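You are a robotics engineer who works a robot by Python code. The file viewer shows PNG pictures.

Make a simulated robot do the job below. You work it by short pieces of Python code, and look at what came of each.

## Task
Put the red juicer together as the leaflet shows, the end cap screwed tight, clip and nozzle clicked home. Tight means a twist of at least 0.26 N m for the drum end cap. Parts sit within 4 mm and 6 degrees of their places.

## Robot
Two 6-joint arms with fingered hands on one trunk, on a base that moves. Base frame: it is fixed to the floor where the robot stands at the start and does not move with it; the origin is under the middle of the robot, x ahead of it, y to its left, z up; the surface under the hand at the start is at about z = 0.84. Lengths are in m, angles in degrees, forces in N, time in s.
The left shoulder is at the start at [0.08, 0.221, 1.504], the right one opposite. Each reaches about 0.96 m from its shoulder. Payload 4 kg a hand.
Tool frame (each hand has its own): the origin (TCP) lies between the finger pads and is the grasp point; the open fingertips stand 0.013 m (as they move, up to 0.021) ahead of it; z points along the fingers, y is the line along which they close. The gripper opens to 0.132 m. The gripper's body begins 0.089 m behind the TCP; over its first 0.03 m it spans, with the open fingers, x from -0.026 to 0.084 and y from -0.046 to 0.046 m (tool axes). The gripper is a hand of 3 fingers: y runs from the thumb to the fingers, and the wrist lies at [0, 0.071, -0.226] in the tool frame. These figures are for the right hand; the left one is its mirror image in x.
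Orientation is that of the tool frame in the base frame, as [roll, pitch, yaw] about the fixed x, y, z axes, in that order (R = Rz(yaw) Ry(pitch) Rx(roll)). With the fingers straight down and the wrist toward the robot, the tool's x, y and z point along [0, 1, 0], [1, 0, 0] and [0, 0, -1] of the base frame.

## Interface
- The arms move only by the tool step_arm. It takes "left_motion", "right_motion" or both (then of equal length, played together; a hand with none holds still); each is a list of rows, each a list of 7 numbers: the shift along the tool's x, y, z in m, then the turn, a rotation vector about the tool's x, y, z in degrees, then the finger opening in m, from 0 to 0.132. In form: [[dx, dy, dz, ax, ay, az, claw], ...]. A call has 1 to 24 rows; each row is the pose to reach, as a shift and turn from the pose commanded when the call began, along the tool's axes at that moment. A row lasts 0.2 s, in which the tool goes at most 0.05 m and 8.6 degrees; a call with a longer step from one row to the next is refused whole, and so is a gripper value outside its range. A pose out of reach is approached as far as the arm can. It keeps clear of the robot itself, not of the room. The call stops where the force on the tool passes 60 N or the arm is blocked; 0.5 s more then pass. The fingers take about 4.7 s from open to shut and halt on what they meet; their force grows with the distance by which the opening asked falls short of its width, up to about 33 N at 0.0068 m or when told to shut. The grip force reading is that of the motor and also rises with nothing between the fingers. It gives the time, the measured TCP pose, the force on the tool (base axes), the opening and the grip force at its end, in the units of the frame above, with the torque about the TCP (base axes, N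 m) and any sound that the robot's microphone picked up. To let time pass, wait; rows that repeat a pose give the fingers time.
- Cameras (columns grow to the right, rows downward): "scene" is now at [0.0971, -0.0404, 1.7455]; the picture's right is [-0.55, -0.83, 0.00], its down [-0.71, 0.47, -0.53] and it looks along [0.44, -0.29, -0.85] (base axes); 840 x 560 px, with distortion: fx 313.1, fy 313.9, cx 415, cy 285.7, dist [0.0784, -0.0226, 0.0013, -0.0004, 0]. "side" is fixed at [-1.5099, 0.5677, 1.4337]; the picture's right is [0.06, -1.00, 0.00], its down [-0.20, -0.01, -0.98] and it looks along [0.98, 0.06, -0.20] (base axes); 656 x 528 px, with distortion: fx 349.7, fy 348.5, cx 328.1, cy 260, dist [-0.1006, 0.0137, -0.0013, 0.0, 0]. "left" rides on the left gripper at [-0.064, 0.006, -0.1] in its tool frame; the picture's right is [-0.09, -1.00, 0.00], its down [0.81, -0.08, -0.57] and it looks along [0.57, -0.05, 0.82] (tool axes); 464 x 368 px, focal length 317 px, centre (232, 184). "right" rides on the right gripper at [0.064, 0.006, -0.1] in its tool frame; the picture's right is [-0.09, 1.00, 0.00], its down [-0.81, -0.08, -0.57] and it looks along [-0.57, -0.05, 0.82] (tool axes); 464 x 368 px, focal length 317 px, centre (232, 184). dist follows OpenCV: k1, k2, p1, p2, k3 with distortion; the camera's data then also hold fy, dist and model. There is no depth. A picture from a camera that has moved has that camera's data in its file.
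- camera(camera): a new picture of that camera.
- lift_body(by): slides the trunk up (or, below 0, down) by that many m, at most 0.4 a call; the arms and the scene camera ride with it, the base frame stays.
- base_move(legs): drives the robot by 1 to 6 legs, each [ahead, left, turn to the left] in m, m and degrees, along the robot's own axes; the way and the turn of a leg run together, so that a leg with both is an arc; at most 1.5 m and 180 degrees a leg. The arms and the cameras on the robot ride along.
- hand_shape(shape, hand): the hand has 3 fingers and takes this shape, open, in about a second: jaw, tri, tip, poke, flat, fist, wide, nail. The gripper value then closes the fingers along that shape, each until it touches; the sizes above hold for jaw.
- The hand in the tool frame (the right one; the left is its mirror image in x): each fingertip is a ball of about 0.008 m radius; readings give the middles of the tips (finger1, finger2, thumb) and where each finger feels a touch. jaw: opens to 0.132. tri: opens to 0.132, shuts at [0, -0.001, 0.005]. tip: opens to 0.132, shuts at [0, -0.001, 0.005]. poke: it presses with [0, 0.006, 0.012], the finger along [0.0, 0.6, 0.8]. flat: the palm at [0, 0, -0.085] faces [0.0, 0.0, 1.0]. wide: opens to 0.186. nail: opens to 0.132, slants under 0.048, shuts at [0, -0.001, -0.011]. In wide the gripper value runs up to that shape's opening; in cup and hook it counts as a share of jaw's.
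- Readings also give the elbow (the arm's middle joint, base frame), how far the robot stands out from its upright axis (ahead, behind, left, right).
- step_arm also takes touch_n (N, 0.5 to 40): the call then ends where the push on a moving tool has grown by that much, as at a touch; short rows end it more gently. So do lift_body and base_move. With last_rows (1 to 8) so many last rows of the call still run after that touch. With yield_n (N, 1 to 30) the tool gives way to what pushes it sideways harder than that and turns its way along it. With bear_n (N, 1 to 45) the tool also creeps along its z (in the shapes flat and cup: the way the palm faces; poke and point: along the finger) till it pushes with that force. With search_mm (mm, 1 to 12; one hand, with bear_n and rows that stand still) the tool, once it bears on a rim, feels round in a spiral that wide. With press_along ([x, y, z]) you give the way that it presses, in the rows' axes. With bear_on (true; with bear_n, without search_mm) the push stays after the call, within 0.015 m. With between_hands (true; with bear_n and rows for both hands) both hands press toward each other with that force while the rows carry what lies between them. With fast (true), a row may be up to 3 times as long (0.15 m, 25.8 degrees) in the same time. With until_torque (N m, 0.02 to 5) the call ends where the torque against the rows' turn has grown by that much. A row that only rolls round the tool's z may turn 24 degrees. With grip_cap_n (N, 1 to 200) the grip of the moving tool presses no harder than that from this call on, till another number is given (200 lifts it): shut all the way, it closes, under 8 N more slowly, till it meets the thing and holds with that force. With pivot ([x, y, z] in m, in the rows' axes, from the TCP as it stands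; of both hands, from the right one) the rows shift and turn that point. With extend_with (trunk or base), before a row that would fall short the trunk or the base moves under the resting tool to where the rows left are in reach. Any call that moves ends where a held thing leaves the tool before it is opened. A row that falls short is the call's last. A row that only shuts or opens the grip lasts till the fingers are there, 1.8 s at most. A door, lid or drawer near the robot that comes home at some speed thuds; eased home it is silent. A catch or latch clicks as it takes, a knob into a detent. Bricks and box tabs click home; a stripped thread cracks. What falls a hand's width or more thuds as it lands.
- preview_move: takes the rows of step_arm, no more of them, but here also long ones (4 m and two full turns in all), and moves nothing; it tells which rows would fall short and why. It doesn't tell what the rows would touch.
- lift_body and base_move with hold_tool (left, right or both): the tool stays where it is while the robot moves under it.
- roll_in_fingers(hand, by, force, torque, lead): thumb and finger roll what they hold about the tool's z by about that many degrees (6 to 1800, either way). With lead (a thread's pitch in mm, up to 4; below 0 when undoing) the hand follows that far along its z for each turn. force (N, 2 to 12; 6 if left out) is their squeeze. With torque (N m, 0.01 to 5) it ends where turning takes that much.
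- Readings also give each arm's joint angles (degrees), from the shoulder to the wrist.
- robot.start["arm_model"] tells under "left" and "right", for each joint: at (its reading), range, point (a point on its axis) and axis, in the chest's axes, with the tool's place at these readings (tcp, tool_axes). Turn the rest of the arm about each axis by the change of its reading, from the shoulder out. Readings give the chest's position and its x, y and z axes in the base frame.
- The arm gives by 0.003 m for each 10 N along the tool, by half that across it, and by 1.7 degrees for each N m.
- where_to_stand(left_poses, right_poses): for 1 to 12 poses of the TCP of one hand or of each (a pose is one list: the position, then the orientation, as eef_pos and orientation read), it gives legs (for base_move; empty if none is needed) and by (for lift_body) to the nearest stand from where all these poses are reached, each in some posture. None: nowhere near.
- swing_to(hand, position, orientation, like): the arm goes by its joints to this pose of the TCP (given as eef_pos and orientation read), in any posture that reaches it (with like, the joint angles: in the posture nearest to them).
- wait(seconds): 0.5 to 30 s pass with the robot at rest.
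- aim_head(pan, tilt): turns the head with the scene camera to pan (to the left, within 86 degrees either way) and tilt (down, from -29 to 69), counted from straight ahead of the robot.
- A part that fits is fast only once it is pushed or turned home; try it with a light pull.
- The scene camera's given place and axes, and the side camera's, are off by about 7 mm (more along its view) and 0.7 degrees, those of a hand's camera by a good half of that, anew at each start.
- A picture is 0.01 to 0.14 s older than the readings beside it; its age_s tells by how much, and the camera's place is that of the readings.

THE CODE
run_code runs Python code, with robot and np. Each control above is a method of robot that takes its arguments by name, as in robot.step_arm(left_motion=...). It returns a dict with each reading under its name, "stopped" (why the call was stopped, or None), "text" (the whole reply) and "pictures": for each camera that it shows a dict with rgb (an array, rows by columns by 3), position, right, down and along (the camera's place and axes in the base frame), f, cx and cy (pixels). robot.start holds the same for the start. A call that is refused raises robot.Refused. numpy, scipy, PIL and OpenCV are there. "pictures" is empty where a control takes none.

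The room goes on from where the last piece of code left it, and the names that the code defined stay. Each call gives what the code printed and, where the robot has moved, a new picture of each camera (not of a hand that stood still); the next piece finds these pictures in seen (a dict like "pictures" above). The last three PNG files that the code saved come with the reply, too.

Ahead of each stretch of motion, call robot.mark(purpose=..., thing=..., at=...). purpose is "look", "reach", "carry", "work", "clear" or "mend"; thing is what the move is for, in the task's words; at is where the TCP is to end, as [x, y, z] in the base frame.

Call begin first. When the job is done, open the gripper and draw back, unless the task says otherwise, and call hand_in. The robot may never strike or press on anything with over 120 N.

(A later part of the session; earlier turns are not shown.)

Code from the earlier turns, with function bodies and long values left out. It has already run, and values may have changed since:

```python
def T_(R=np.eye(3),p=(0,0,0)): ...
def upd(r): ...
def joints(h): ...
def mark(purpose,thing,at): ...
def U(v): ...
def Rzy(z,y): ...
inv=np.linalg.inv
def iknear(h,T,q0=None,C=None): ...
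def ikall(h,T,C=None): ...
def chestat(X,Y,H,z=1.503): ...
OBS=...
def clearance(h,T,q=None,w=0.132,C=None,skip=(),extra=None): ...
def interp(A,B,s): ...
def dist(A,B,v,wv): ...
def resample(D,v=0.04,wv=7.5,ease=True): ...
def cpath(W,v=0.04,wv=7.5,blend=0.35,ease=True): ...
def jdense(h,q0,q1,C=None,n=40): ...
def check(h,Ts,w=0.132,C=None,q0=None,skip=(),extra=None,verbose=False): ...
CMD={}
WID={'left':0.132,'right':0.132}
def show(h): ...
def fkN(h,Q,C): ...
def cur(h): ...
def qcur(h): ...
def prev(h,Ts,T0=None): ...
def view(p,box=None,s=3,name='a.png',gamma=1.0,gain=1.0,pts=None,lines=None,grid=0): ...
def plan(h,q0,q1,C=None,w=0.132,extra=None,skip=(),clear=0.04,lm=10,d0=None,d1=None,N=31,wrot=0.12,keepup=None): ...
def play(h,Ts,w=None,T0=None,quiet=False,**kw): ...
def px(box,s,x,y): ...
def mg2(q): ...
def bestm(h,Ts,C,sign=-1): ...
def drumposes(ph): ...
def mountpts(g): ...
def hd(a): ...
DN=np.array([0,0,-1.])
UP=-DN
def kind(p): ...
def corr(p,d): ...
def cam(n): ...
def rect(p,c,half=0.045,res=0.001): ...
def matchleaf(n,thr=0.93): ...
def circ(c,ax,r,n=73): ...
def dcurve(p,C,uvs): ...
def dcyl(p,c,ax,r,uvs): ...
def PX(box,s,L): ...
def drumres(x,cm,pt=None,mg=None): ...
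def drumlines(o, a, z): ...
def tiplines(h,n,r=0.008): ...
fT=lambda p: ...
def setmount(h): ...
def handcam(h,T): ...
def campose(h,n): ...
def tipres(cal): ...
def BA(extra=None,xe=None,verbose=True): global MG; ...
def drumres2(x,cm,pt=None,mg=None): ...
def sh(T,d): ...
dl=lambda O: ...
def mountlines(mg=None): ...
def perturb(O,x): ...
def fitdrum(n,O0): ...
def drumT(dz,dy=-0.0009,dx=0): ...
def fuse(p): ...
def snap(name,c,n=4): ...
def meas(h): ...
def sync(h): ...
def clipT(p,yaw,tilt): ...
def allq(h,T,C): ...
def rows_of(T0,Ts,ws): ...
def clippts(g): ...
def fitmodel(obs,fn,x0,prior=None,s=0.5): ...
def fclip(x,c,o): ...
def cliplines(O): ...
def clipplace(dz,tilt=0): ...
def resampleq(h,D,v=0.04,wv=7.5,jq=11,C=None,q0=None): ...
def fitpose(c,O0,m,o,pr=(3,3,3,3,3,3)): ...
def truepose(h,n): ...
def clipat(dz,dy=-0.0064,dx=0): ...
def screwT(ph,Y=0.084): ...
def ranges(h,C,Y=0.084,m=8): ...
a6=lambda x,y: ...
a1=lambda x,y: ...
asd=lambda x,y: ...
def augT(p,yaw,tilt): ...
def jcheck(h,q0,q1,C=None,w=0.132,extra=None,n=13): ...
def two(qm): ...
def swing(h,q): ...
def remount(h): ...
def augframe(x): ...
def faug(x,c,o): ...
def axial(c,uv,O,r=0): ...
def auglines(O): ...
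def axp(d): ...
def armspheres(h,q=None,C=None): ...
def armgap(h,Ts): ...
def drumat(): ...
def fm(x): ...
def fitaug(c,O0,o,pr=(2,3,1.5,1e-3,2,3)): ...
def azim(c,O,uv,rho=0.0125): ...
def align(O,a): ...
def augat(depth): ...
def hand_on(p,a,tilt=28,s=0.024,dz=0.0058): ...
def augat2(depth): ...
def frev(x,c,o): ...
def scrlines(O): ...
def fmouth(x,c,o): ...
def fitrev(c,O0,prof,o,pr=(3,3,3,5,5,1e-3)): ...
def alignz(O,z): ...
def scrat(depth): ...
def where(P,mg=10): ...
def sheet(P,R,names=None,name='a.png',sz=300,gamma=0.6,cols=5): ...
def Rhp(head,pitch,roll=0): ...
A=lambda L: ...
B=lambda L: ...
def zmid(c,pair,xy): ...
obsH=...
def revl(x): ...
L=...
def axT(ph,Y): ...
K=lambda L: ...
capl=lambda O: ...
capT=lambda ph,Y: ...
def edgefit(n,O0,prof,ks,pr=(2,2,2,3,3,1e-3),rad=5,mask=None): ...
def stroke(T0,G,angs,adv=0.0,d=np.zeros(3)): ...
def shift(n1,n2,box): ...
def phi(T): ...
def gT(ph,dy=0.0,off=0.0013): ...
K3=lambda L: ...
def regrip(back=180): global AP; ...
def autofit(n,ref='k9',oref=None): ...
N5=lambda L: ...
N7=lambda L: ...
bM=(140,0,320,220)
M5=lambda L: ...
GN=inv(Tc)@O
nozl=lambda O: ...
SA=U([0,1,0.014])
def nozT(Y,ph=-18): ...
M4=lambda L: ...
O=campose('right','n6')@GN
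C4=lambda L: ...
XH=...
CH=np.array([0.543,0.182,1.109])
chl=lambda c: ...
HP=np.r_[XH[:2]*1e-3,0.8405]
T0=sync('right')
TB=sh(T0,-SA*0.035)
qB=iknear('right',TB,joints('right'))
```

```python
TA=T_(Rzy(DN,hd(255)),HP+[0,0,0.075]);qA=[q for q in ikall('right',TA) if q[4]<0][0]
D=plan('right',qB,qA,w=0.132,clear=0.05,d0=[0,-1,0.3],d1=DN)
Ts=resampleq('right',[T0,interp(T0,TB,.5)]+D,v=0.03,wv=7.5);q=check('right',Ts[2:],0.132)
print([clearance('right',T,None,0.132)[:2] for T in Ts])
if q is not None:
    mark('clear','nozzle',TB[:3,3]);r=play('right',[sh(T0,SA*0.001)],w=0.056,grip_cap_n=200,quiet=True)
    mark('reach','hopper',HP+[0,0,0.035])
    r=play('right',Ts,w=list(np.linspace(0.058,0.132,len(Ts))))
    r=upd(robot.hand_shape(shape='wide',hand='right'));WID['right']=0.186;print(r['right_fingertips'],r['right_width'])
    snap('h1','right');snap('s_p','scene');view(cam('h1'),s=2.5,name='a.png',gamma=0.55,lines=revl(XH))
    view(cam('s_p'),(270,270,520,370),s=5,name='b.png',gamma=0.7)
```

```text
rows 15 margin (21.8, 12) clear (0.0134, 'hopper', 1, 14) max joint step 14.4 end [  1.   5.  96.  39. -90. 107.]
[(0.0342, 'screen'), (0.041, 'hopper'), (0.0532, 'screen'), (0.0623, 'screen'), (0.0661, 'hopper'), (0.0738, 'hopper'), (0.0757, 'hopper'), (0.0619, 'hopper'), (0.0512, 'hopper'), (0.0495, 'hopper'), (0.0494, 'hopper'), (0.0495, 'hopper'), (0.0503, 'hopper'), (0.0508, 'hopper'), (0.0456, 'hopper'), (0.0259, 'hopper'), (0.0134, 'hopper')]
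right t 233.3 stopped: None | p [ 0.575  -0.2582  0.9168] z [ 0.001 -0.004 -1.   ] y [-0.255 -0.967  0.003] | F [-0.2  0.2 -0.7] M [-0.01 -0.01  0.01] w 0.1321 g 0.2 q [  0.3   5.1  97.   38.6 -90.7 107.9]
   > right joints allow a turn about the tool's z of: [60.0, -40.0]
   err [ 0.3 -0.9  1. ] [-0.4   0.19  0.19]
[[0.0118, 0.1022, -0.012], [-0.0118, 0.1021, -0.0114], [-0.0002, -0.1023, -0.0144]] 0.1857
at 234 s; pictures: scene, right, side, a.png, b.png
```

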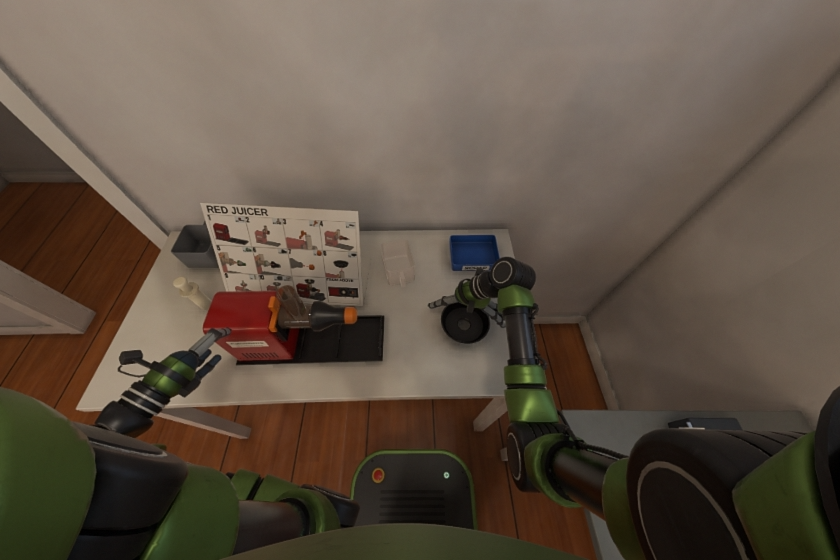

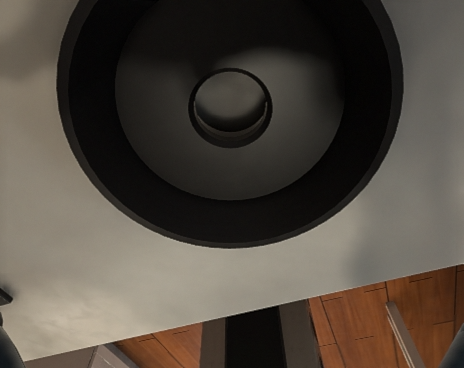

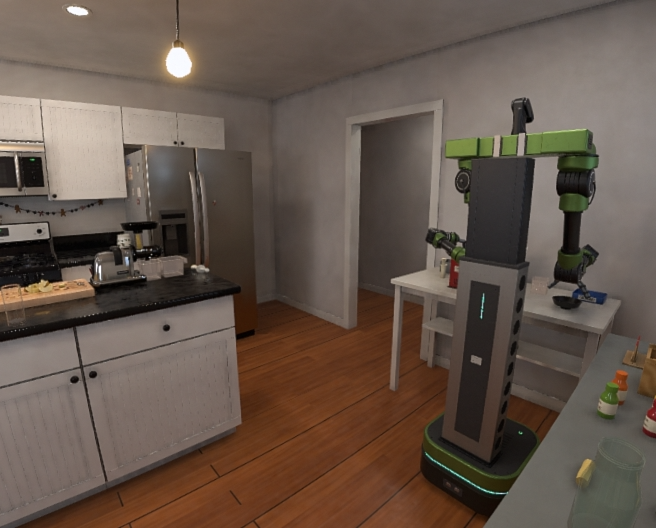

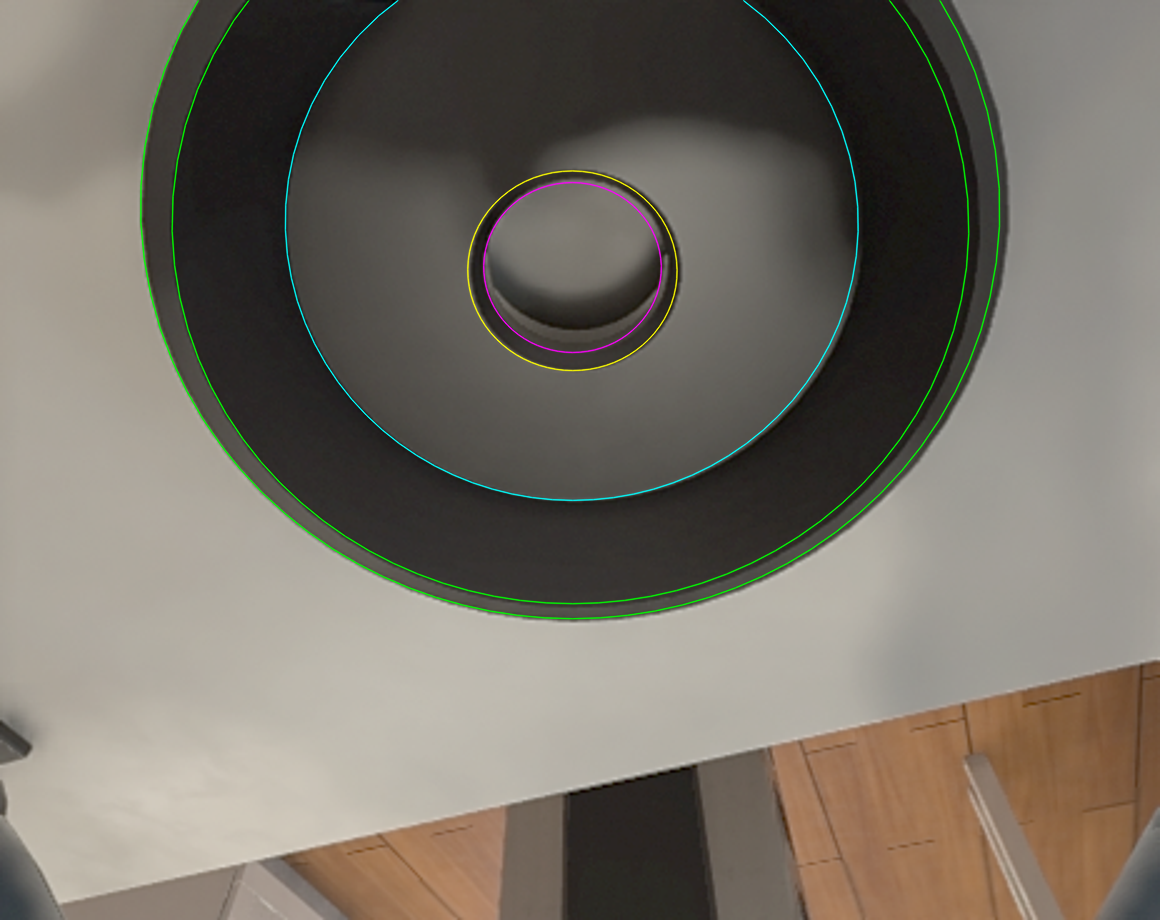

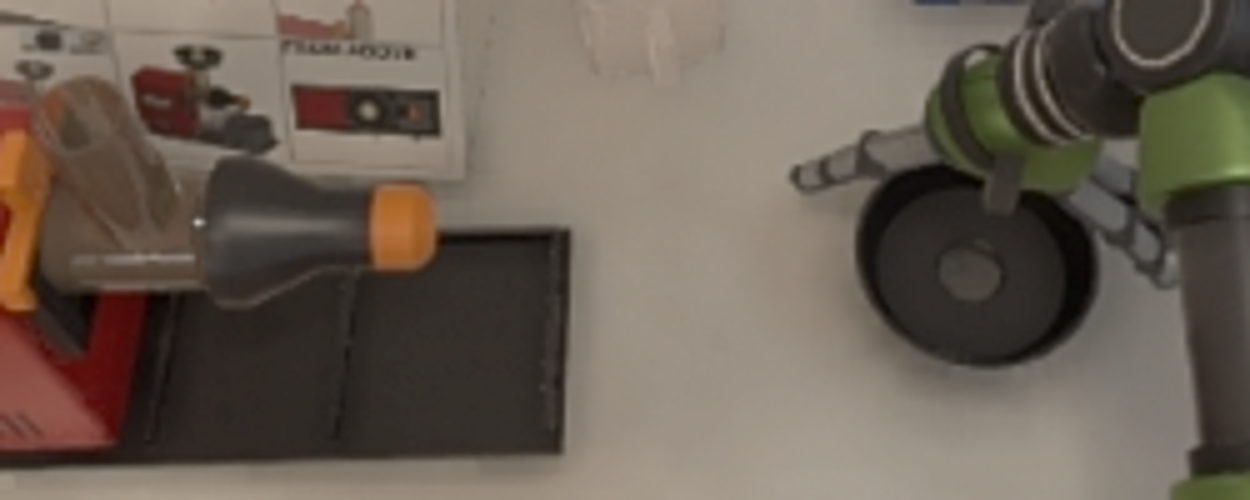

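```python
CMD['right']=T0=campose('right','h1')
HP=np.r_[XH[:2]*1e-3,0.8405]+hd(255)*0.0007
TG=T_(Rzy(DN,hd(255)),np.r_[HP[:2],0.882])
Ts=cpath([T0,sh(TG,[0,0,0.015]),TG],v=0.009)
r=play('right',Ts,w=list(np.linspace(0.18,0.156,len(Ts))),touch_n=6);print(r['right_fingertips'])
snap('h2','right');snap('s_q','scene');snap('w11','left');view(cam('h2'),s=2.5,name='a.png',gamma=0.55,lines=revl(XH)+tiplines('right','h2'))
view(cam('s_q'),(420,280,520,360),s=9,name='b.png',gamma=0.6,lines=revl(XH)[:1])
```

```text
right t 236.3 stopped: None | p [ 0.5716 -0.2592  0.8819] z [ 0.001 -0.002 -1.   ] y [-0.257 -0.966  0.002] | F [-0.2 -1.1 -0.2] M [-0.01 -0.03  0.01] w 0.1559 g 0.0 q [  0.5   4.4  91.9  38.8 -86.2 104.2]
   > right joints allow a turn about the tool's z of: [60.0, -50.0]
   err [-2.1 -0.5 -0.1] [-0.12 -0.07  0.1 ]
[[0.0121, 0.0834, -0.001], [-0.0117, 0.0822, -0.0007], [-0.0004, -0.0817, -0.001]]
at 236 s; pictures: scene, right, side, a.png, b.png
```

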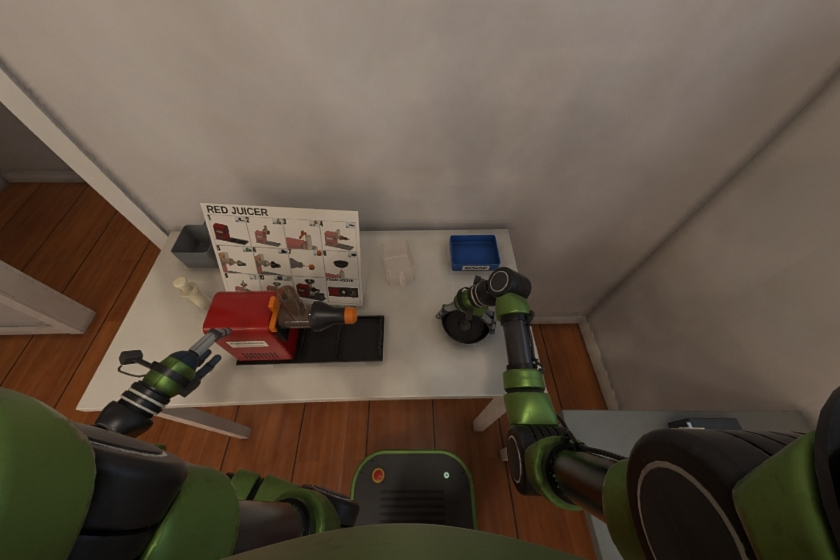

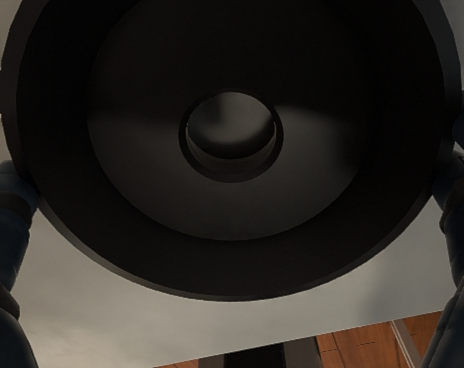

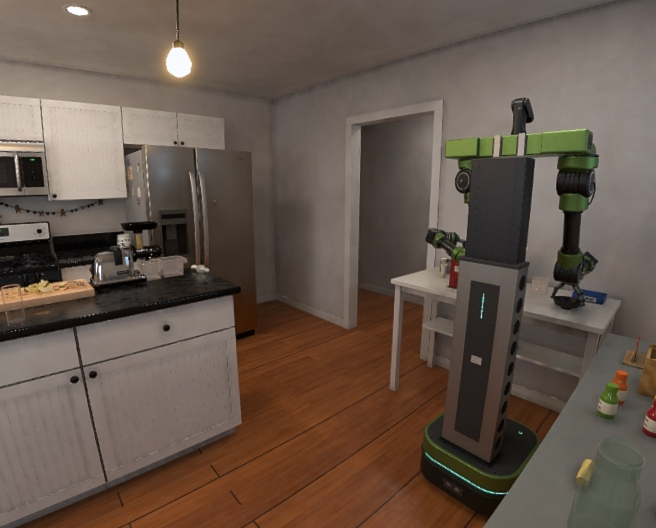

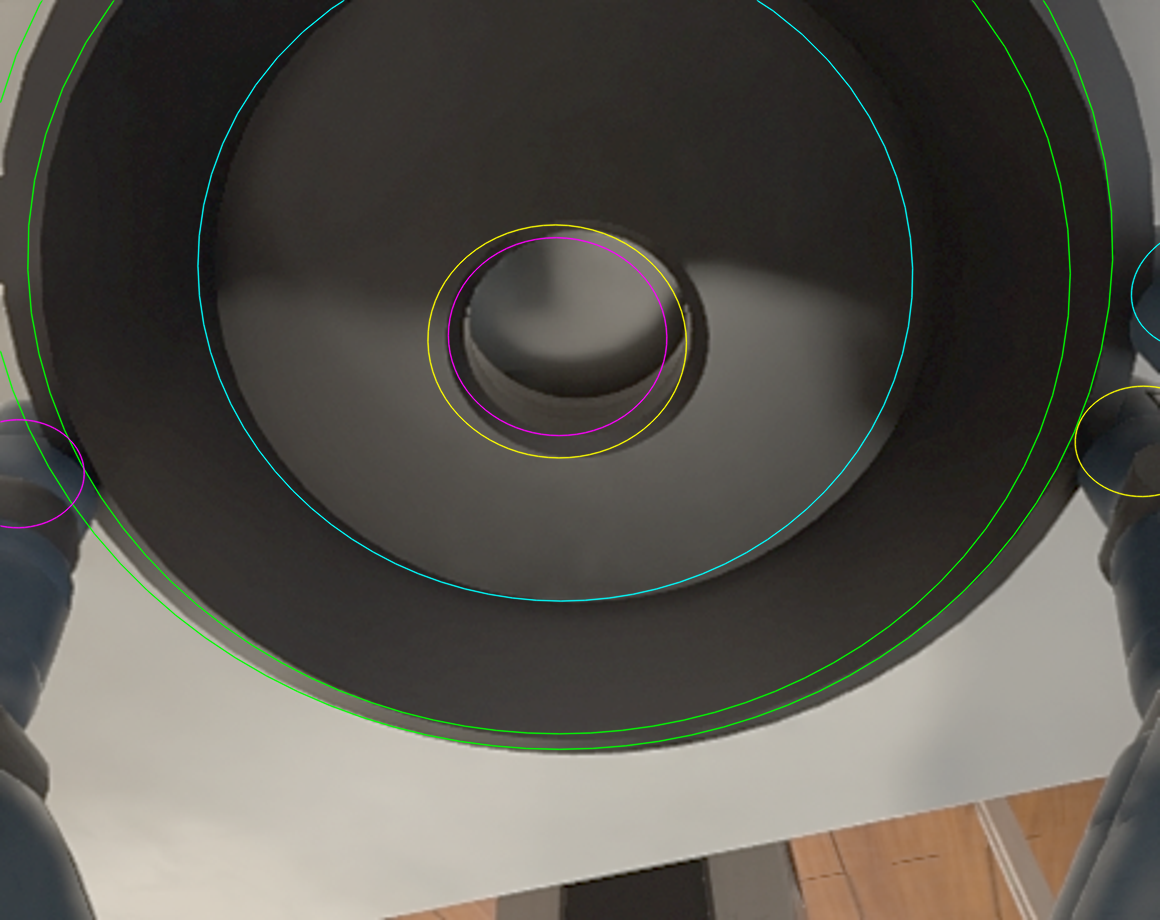

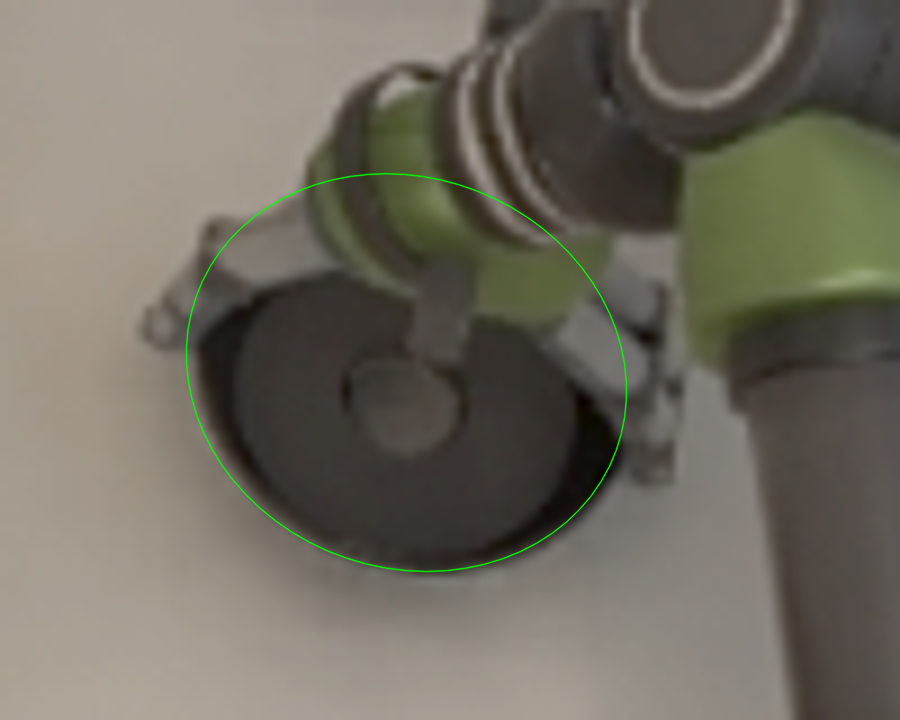

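```python
T1=cur('right')@T_(np.eye(3),[0.002,0.0005,0.0])
r=play('right',[T1,T1,T1],w=[0.156,0.135,0.135],grip_cap_n=12);print(r['right_fingertips'])
if r['right_grip_force']>5 and len(r.get('right_touch',[]))>=2:
    mark('carry','hopper',[0.543,0.182,1.135])
    r=play('right',[sh(T1,[0,0,d]) for d in (0.004,0.012,0.02)]);print(r['right_fingertips'])
snap('h3','right');snap('w12','left');view(cam('h3'),s=2.5,name='a.png',gamma=0.5,gain=1.2)
view(cam('w12'),(280,240,400,368),s=7,name='b.png',gamma=0.6)
```

```text
right t 238.1 stopped: None | p [ 0.5753 -0.2601  0.8814] z [ 0.001 -0.002 -1.   ] y [-0.257 -0.966  0.002] | F [ 0.1 -0.   1.1] M [ 0.02 -0.06 -0.03] w 0.147 g 12.0 q [  0.7   4.7  91.6  38.9 -86.3 104. ]
   > left_mean force: [-0.13, -0.14, 0.36]
   > right_mean force: [0.52, 0.42, 1.18]
   > right_touch: [[0.0112, 0.0715, -0.0058], [-0.0096, 0.0712, -0.0065], [0.0017, -0.0705, -0.0063]]
   > right joints allow a turn about the tool's z of: [60.0, -50.0]
   err [-0.1 -0.4 -0.6] [-0.12 -0.07  0.1 ]
[[0.0116, 0.0786, 0.0024], [-0.0123, 0.0798, 0.0021], [0.0, -0.0791, 0.0018]]
right t 239.2 stopped: None | p [ 0.5759 -0.2594  0.9012] z [ 0.001 -0.004 -1.   ] y [-0.257 -0.966  0.003] | F [-0.1 -0.2  0. ] M [-0.01 -0.01  0.  ] w 0.147 g 12.0 q [  0.6   5.   94.5  38.7 -88.7 106.1]
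   > right_touch: [[0.0115, 0.0717, -0.0057], [-0.0101, 0.072, -0.0059], [-0.0001, -0.0694, -0.0057]]
   > right joints allow a turn about the tool's z of: [60.0, -40.0]
   err [ 0.4  0.3 -0.8] [-0.22 -0.05  0.1 ]
[[0.0116, 0.0786, 0.0024], [-0.0123, 0.0798, 0.0021], [0.0, -0.0791, 0.0018]]
at 239 s; pictures: scene, right, side, a.png, b.png
```

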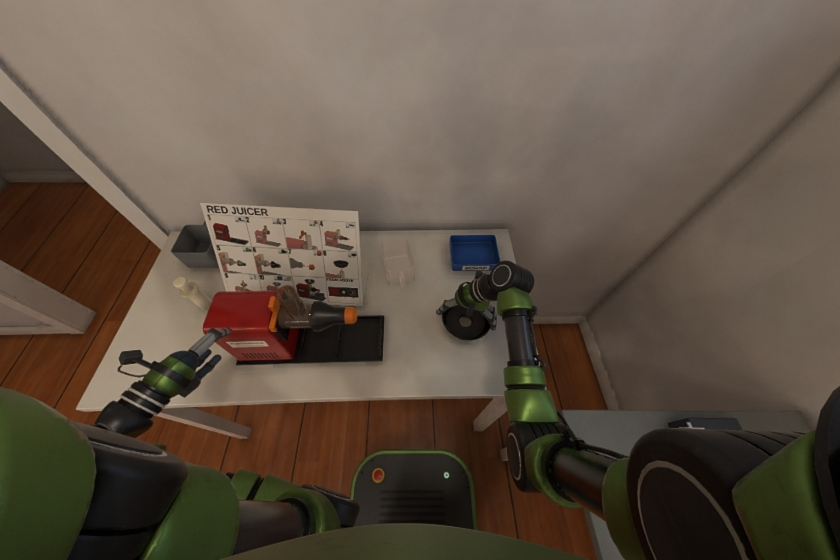

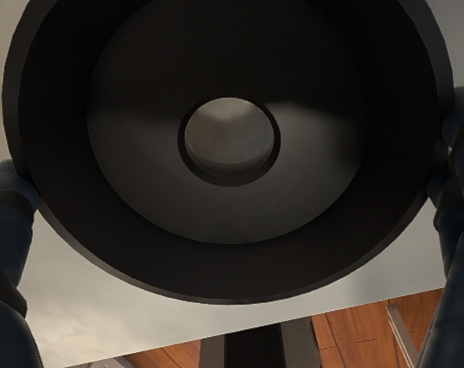

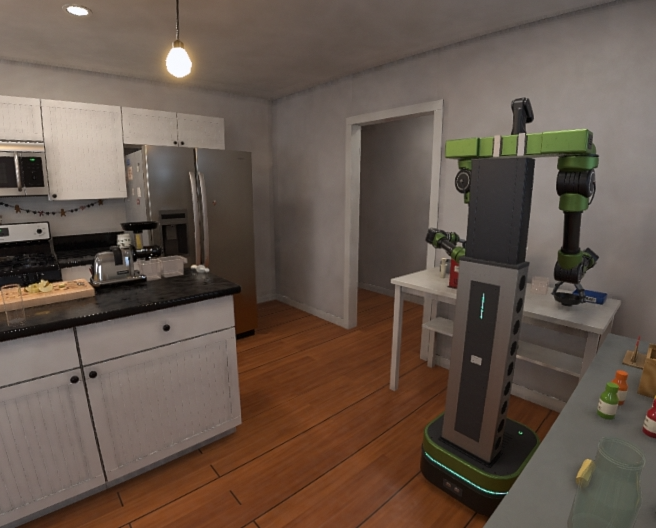

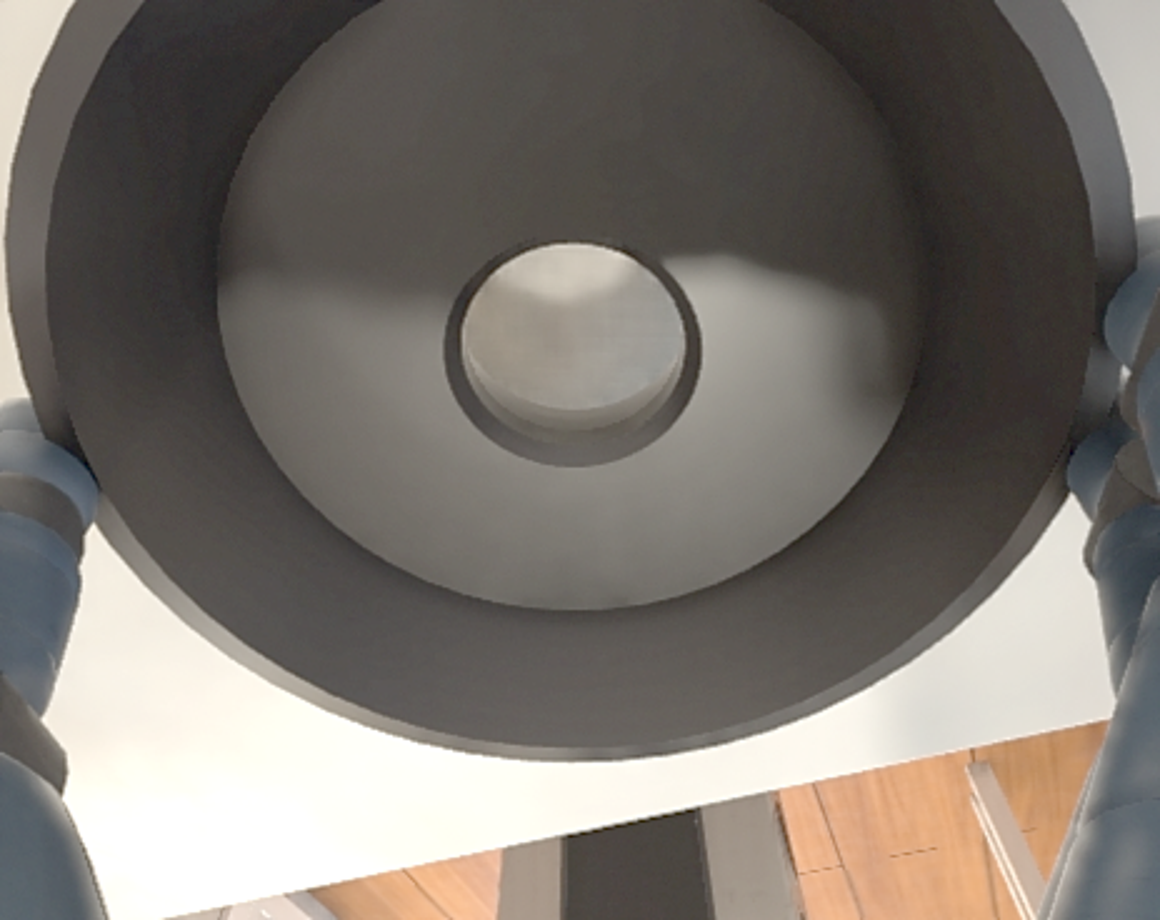

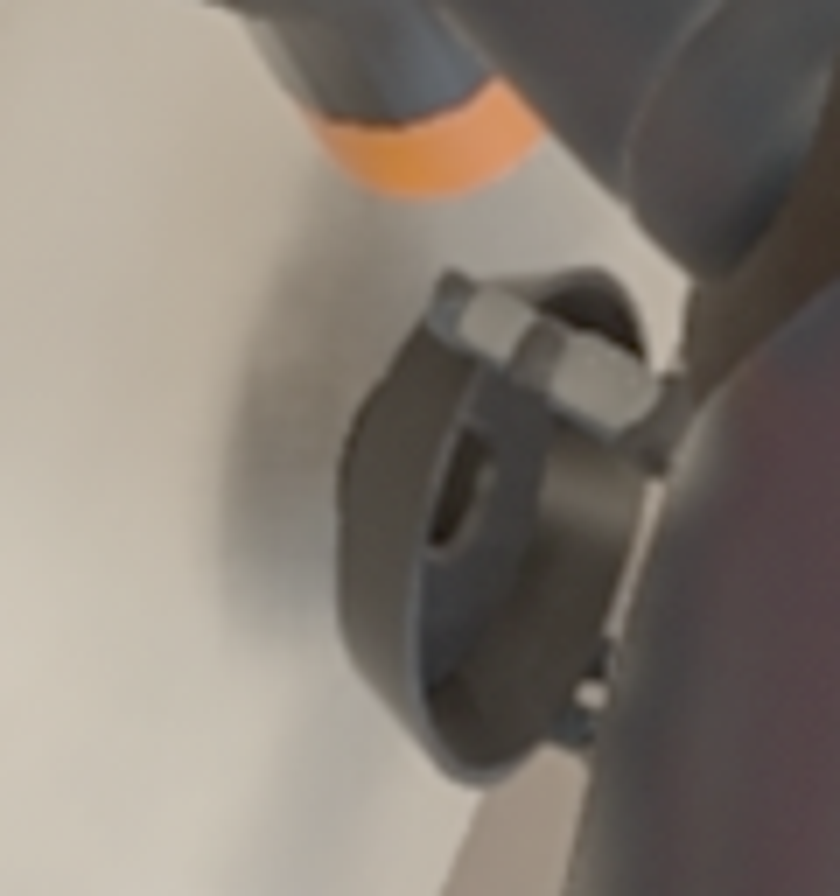

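```python
F25=lambda L:PX((0,0),2.5,L)
profH={k:(-(XH[2+2*k]-840.5)*1e-3,XH[3+2*k]*1e-3) for k in range(5)}
oH3={0:F25([(7,245),(30,100),(160,590),(300,692),(580,762),(860,698),(1000,595),(1132,215),(1110,110)]),1:F25([(218,270),(250,120),(270,460),(400,570),(572,610),(740,570),(870,455)]),2:F25([(444,350),(475,425),(572,467),(670,425),(702,350),(670,275),(475,275)]),3:F25([(462,340),(572,243),(684,340),(500,268),(645,268)])}
Tc=campose('right','h3');O=edgefit('h3',Tc@T_(np.eye(3),[0,0.001,0.041]),profH,oH3,rad=2)
GH=inv(Tc)@O;print(GH[:3,3]*1e3,GH[:3,2])
hopx=[[0.05*np.cos(a),0.05*np.sin(a),0.003,0.024] for a in np.radians(np.arange(0,360,40))]+[[0,0,0.022,0.028]]
T0=cur('right');TH=T_(Rzy(DN,hd(278)),[0.543,0.182,1.165])
qH=[q for q in ikall('right',TH) if q[4]<0][0]
D=plan('right',joints('right'),qH,w=0.147,extra=hopx,skip=('hopper',),clear=0.04,d0=[0,0.4,1],keepup=([0,0,1],3.0))
Ts=resampleq('right',D,v=0.028,wv=6);q=check('right',Ts,0.147,skip=('hopper',),extra=hopx,verbose=True);print(armgap('right',Ts)[-3:],[round(np.degrees(np.arccos(-T[2,2]))) for T in Ts])
```

```text
[-0.95  0.26 -0.4  -0.6  -1.5   0.  ] [-0.4  1.1  0.1 -0.2 -0.  -0.6 -1.  -0.2  0.5  0.5 -1.4 -0.5  0.3  0.7  0.8  1.1 -0.2 -0.3 -0.6 -0.4 -0.1  0.5  1.  -0.5 -0.6 -1.1 -0.6 -0.7]
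[-0.9523  1.2588 40.604 ] [-0.0261  0.0104  0.9996]
0 [ 0.5739 -0.254   0.9161] [ -0.   5.  96.  39. -90. 107.] (0.0261, 'table', 28)
1 [ 0.5737 -0.2395  0.939 ] [ -2.   6.  99.  38. -93. 110.] (0.049, 'table', 28)
2 [ 0.5728 -0.2207  0.9584] [ -5.   7. 101.  38. -95. 113.] (0.0684, 'table', 28)
3 [ 0.5719 -0.1986  0.974 ] [ -8.   8. 103.  38. -96. 115.] (0.084, 'table', 28)
4 [ 0.5711 -0.1754  0.988 ] [-11.   9. 103.  38. -97. 118.] (0.098, 'table', 28)
5 [ 0.5704 -0.1523  1.002 ] [-13.  11. 104.  38. -97. 120.] (0.1032, 'screen', 2)
6 [ 0.5698 -0.1299  1.0172] [-16.  12. 104.  38. -98. 122.] (0.0804, 'screen', 2)
7 [ 0.5691 -0.1083  1.0335] [-19.  14. 104.  38. -99. 125.] (0.0601, 'screen', 2)
8 [ 0.5684 -0.0871  1.0503] [ -21.   16.  105.   37. -100.  127.] (0.0468, 'screen', 2)
9 [ 0.5675 -0.0655  1.0667] [ -24.   19.  104.   37. -101.  129.] (0.0445, 'screen', 2)
10 [ 0.5662 -0.0431  1.0819] [ -26.   21.  104.   37. -102.  131.] (0.0491, 'screen', 26)
11 [ 0.5645 -0.0204  1.0965] [ -29.   23.  103.   37. -102.  132.] (0.0559, 'screen', 26)
12 [0.5624 0.0021 1.1115] [ -31.   26.  102.   37. -102.  134.] (0.0555, 'screen', 28)
13 [0.5603 0.0237 1.1276] [ -33.   28.  100.   36. -103.  135.] (0.0479, 'chute', 2)
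14 [0.5582 0.045  1.1443] [ -35.   31.   99.   36. -103.  137.] (0.0374, 'chute', 2)
15 [0.5562 0.0669 1.1601] [ -37.   34.   97.   36. -103.  138.] (0.0402, 'chute', 2)
16 [0.5544 0.0909 1.1724] [ -39.   37.   94.   35. -103.  139.] (0.0393, 'chute', 26)
17 [0.5524 0.1172 1.178 ] [ -42.   39.   90.   34. -101.  139.] (0.0346, 'chute', 28)
18 [0.5498 0.144  1.1759] [-44.  41.  86.  32. -99. 139.] (0.0187, 'chute', 28)
19 [0.5461 0.1699 1.1689] [-46.  43.  81.  31. -96. 138.] (0.0089, 'chute', 28)
20 [0.5436 0.1824 1.1645] [-47.  44.  79.  31. -94. 138.] (0.0045, 'chute', 28)
rows 21 margin (11.7, 15) clear (0.0045, 'chute', 28, 20) max joint step 4.6 end [-47.  44.  79.  31. -94. 138.]
[0.112, 0.094, 0.087] [0, 0, 0, 0, 0, 0, 0, 0, 0, 0, 0, 0, 1, 1, 1, 1, 1, 1, 1, 0, 0]
at 239 s; pictures: none, as the robot has not moved
```

```python
r=play('right',Ts)
snap('h4','right');snap('w13','left');snap('s_r','scene')
Tc=campose('right','h4');O=edgefit('h4',Tc@GH,profH,oH3,rad=3);GH=inv(Tc)@O;print(GH[:3,3]*1e3,GH[:3,2],O[:3,3],O[:3,2])
hopl=lambda O:[circ(O[:3,3]+O[:3,2]*a,O[:3,2],b) for a,b in profH.values()]
view(cam('h4'),(130,30,330,230),s=5,name='a.png',gamma=0.55,lines=chl(CH)+hopl(O)[2:4])
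view(cam('w13'),(380,110,464,260),s=7,name='b.png',gamma=0.6,lines=chl(CH)+[circ(O[:3,3],O[:3,2],0.025)])
```

```text
right t 244.5 stopped: None | p [0.5402 0.179  1.1661] z [ 0.007  0.012 -1.   ] y [ 0.138 -0.99  -0.01 ] | F [ 0.8 -0.8 -0.5] M [-0.02  0.04 -0.01] w 0.1452 g 11.6 q [-47.3  42.4  82.5  30.5 -95.6 139.2]
   > right_touch: [[0.0112, 0.07, -0.0052], [-0.0105, 0.0726, -0.0057], [0.0002, -0.0702, -0.0062]]
   > right joints allow a turn about the tool's z of: [30.0, -40.0]
   err [-3.5 -3.5  1.6] [ 0.48 -0.25 -0.11]
[ 0.23 -0.29  0.13  0.4   0.26 -0.  ] [-0.9  1.  -0.5 -0.4  0.1 -0.9 -1.5  0.   0.2  0.2  0.5 -0.1  0.5  1.1  0.7  0.5  0.1 -0.  -0.   0.2  0.5  0.4  0.4 -1.1 -0.5 -0.5 -0.3 -0.9]
[-0.7301  0.9747 40.7441] [-0.0215  0.0034  0.9998] [0.5403 0.1791 1.1251] [-0.0126  0.0055 -0.9999]
at 244 s; pictures: scene, right, side, a.png, b.png
```

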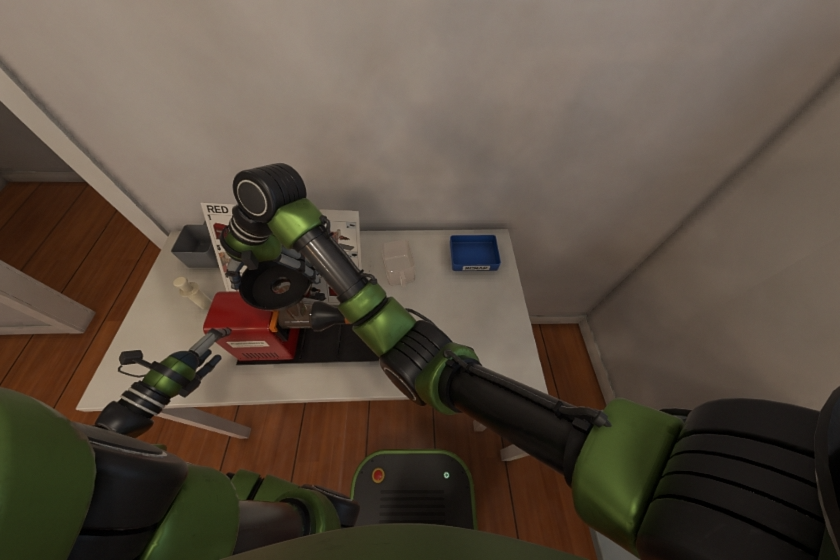

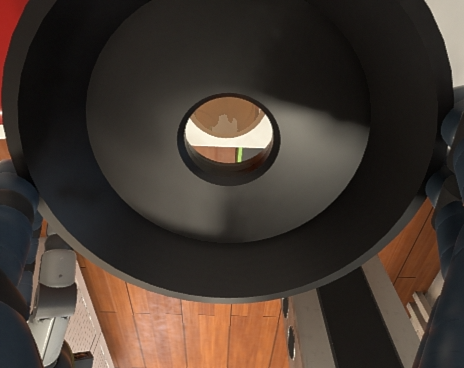

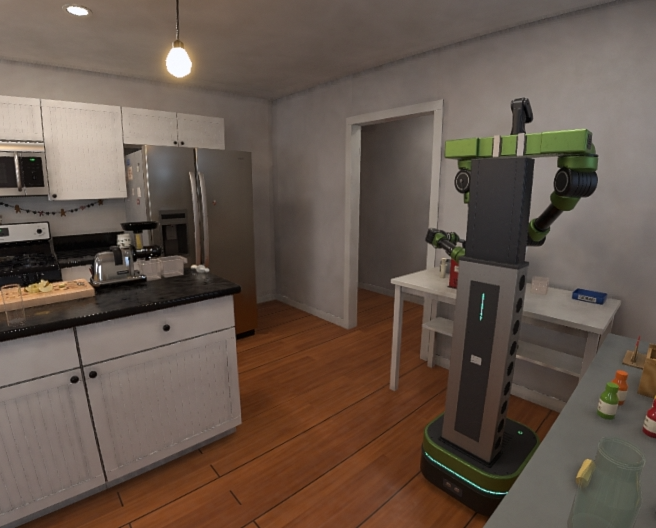

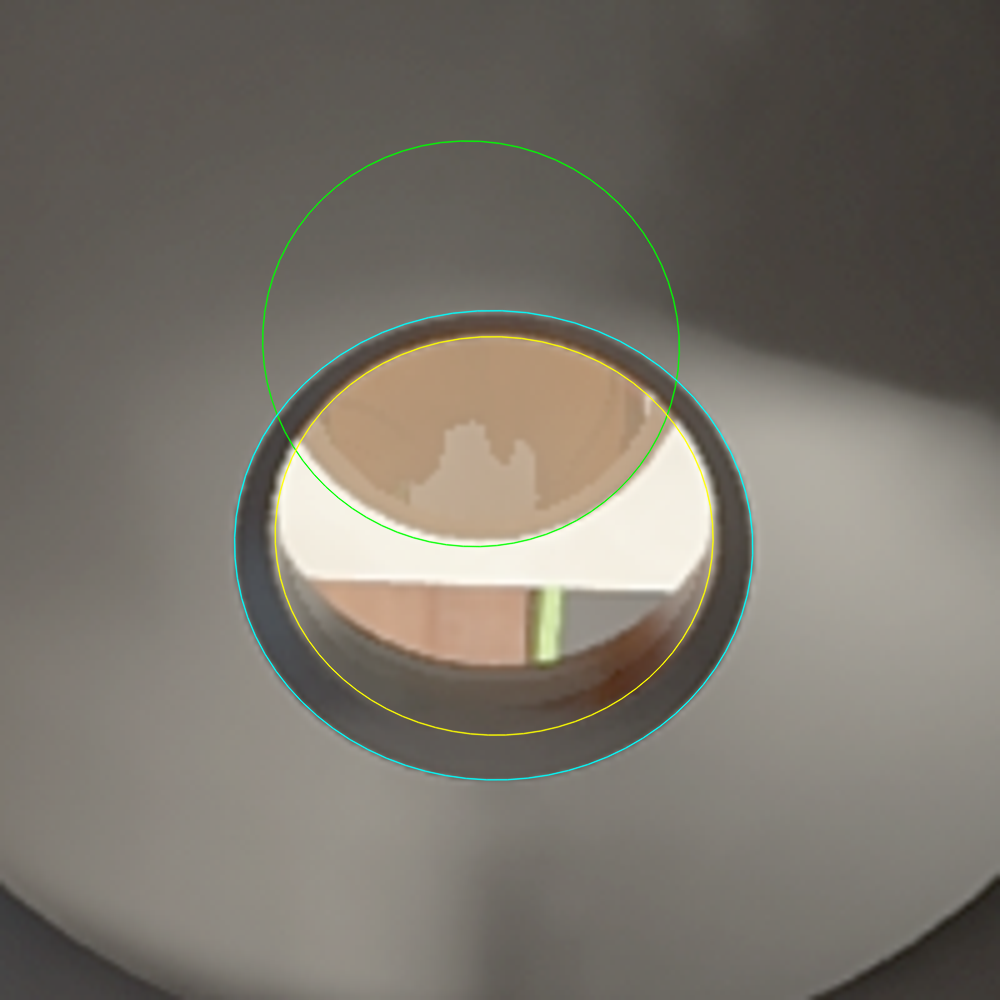

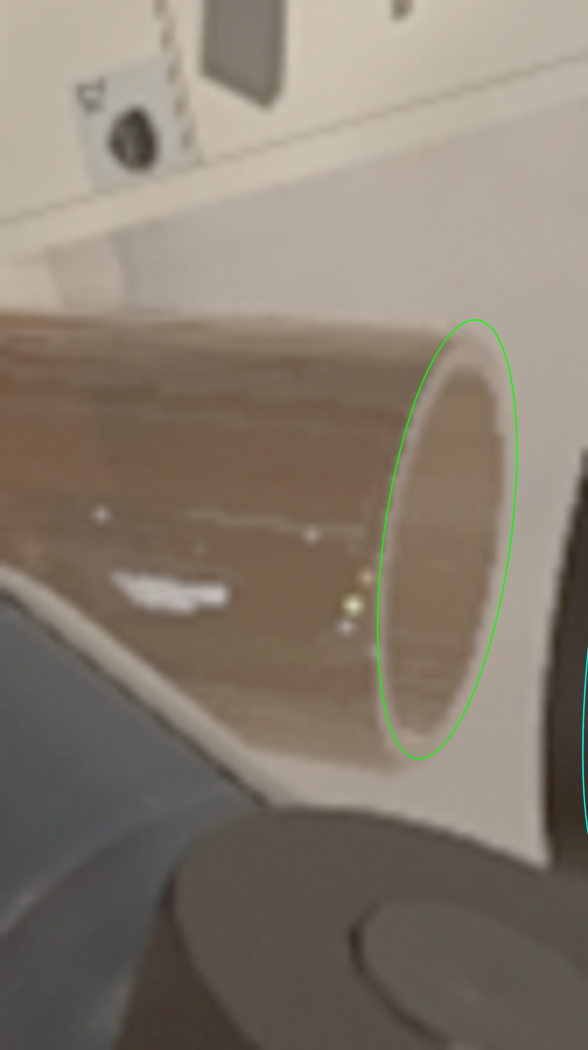

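```python
pts=PX((130,30),5,[(302,444),(340,487),(390,519),(480,540),(580,515),(650,462),(673,428)])
Och=edgefit('h4',T_(np.eye(3),[0.543,0.182,1.1088]),{0:(0,0.0207)},{0:pts},pr=(3,3,0.3,1e-3,1e-3,1e-3),rad=1.5);print(Och[:3,3])
CH=Och[:3,3].copy();CU=U([0.002,-0.016,1])
GH[:3,:3]=Rzy(GH[:3,2],[0,1,0]);CMD['right']=Tc
hopT=lambda d:T_(Rzy(-CU,hd(278)),CH+CU*d)@inv(GH)
Ts=[hopT(0.011),hopT(0.007),hopT(0.004)]+[hopT(d) for d in np.arange(0.002,-0.0245,-0.002)]
r=play('right',Ts,touch_n=3)
snap('h5','right');snap('w14','left')
Tc=campose('right','h5');O=edgefit('h5',Tc@GH,profH,oH3,rad=3);print((inv(Tc)@O)[:3,3]*1e3,O[:3,3],O[:3,2])
view(cam('h5'),(130,30,330,230),s=5,name='a.png',gamma=0.55,lines=chl(CH)+hopl(O)[2:4])
view(cam('w14'),(360,90,464,260),s=6,name='b.png',gamma=0.6,lines=chl(CH))
```

```text
[ 0.57 -0.95  0.02  0.   -0.    0.  ] [ 0.1  0.2 -0.1 -0.2 -0.2  0.2  0.1]
[0.5436 0.181  1.1088]
right t 247.9 stopped: stopped in row 15 (right hand): the force on the tool changed by as much as was asked; the commanded pose now lies on the row's line, as far along as the tool got | p [0.5438 0.1817 1.1366] z [ 0.015  0.018 -1.   ] y [ 0.139 -0.99  -0.016] | F [ 0.1 -0.2  1.1] M [ 0.02  0.04 -0.02] w 0.1439 g 12.3 q [-47.1  40.5  80.3  30.4 -91.6 136.7]
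   > right_touch: [[0.0108, 0.0714, -0.0057], [-0.01, 0.0718, -0.0061], [0.0005, -0.0702, -0.0051]]
   > right joints allow a turn about the tool's z of: [30.0, -50.0]
   > stopped in row 15 (right hand): the force on the tool changed by as much as was asked; the commanded pose now lies on the row's line, as far along as the tool got
   err [ 0.5  0.1 11. ] [-0.25  0.22  0.02]
[-0.1   0.37 -0.01  0.03  0.16 -0.  ] [-2.   1.3 -0.8 -0.3 -0.  -0.6 -0.8  0.2  0.3  0.4 -0.5  0.3  0.4  1.1  0.1  0.2  0.1 -0.1  0.1  0.2  0.5  3.9  0.6  0.9 -0.8 -1.3 -0.5 -0.7]
[-0.8284  1.3439 40.7297] [0.5446 0.181  1.0954] [-0.0026  0.0131 -0.9999]
at 248 s; pictures: scene, right, side, a.png, b.png
```

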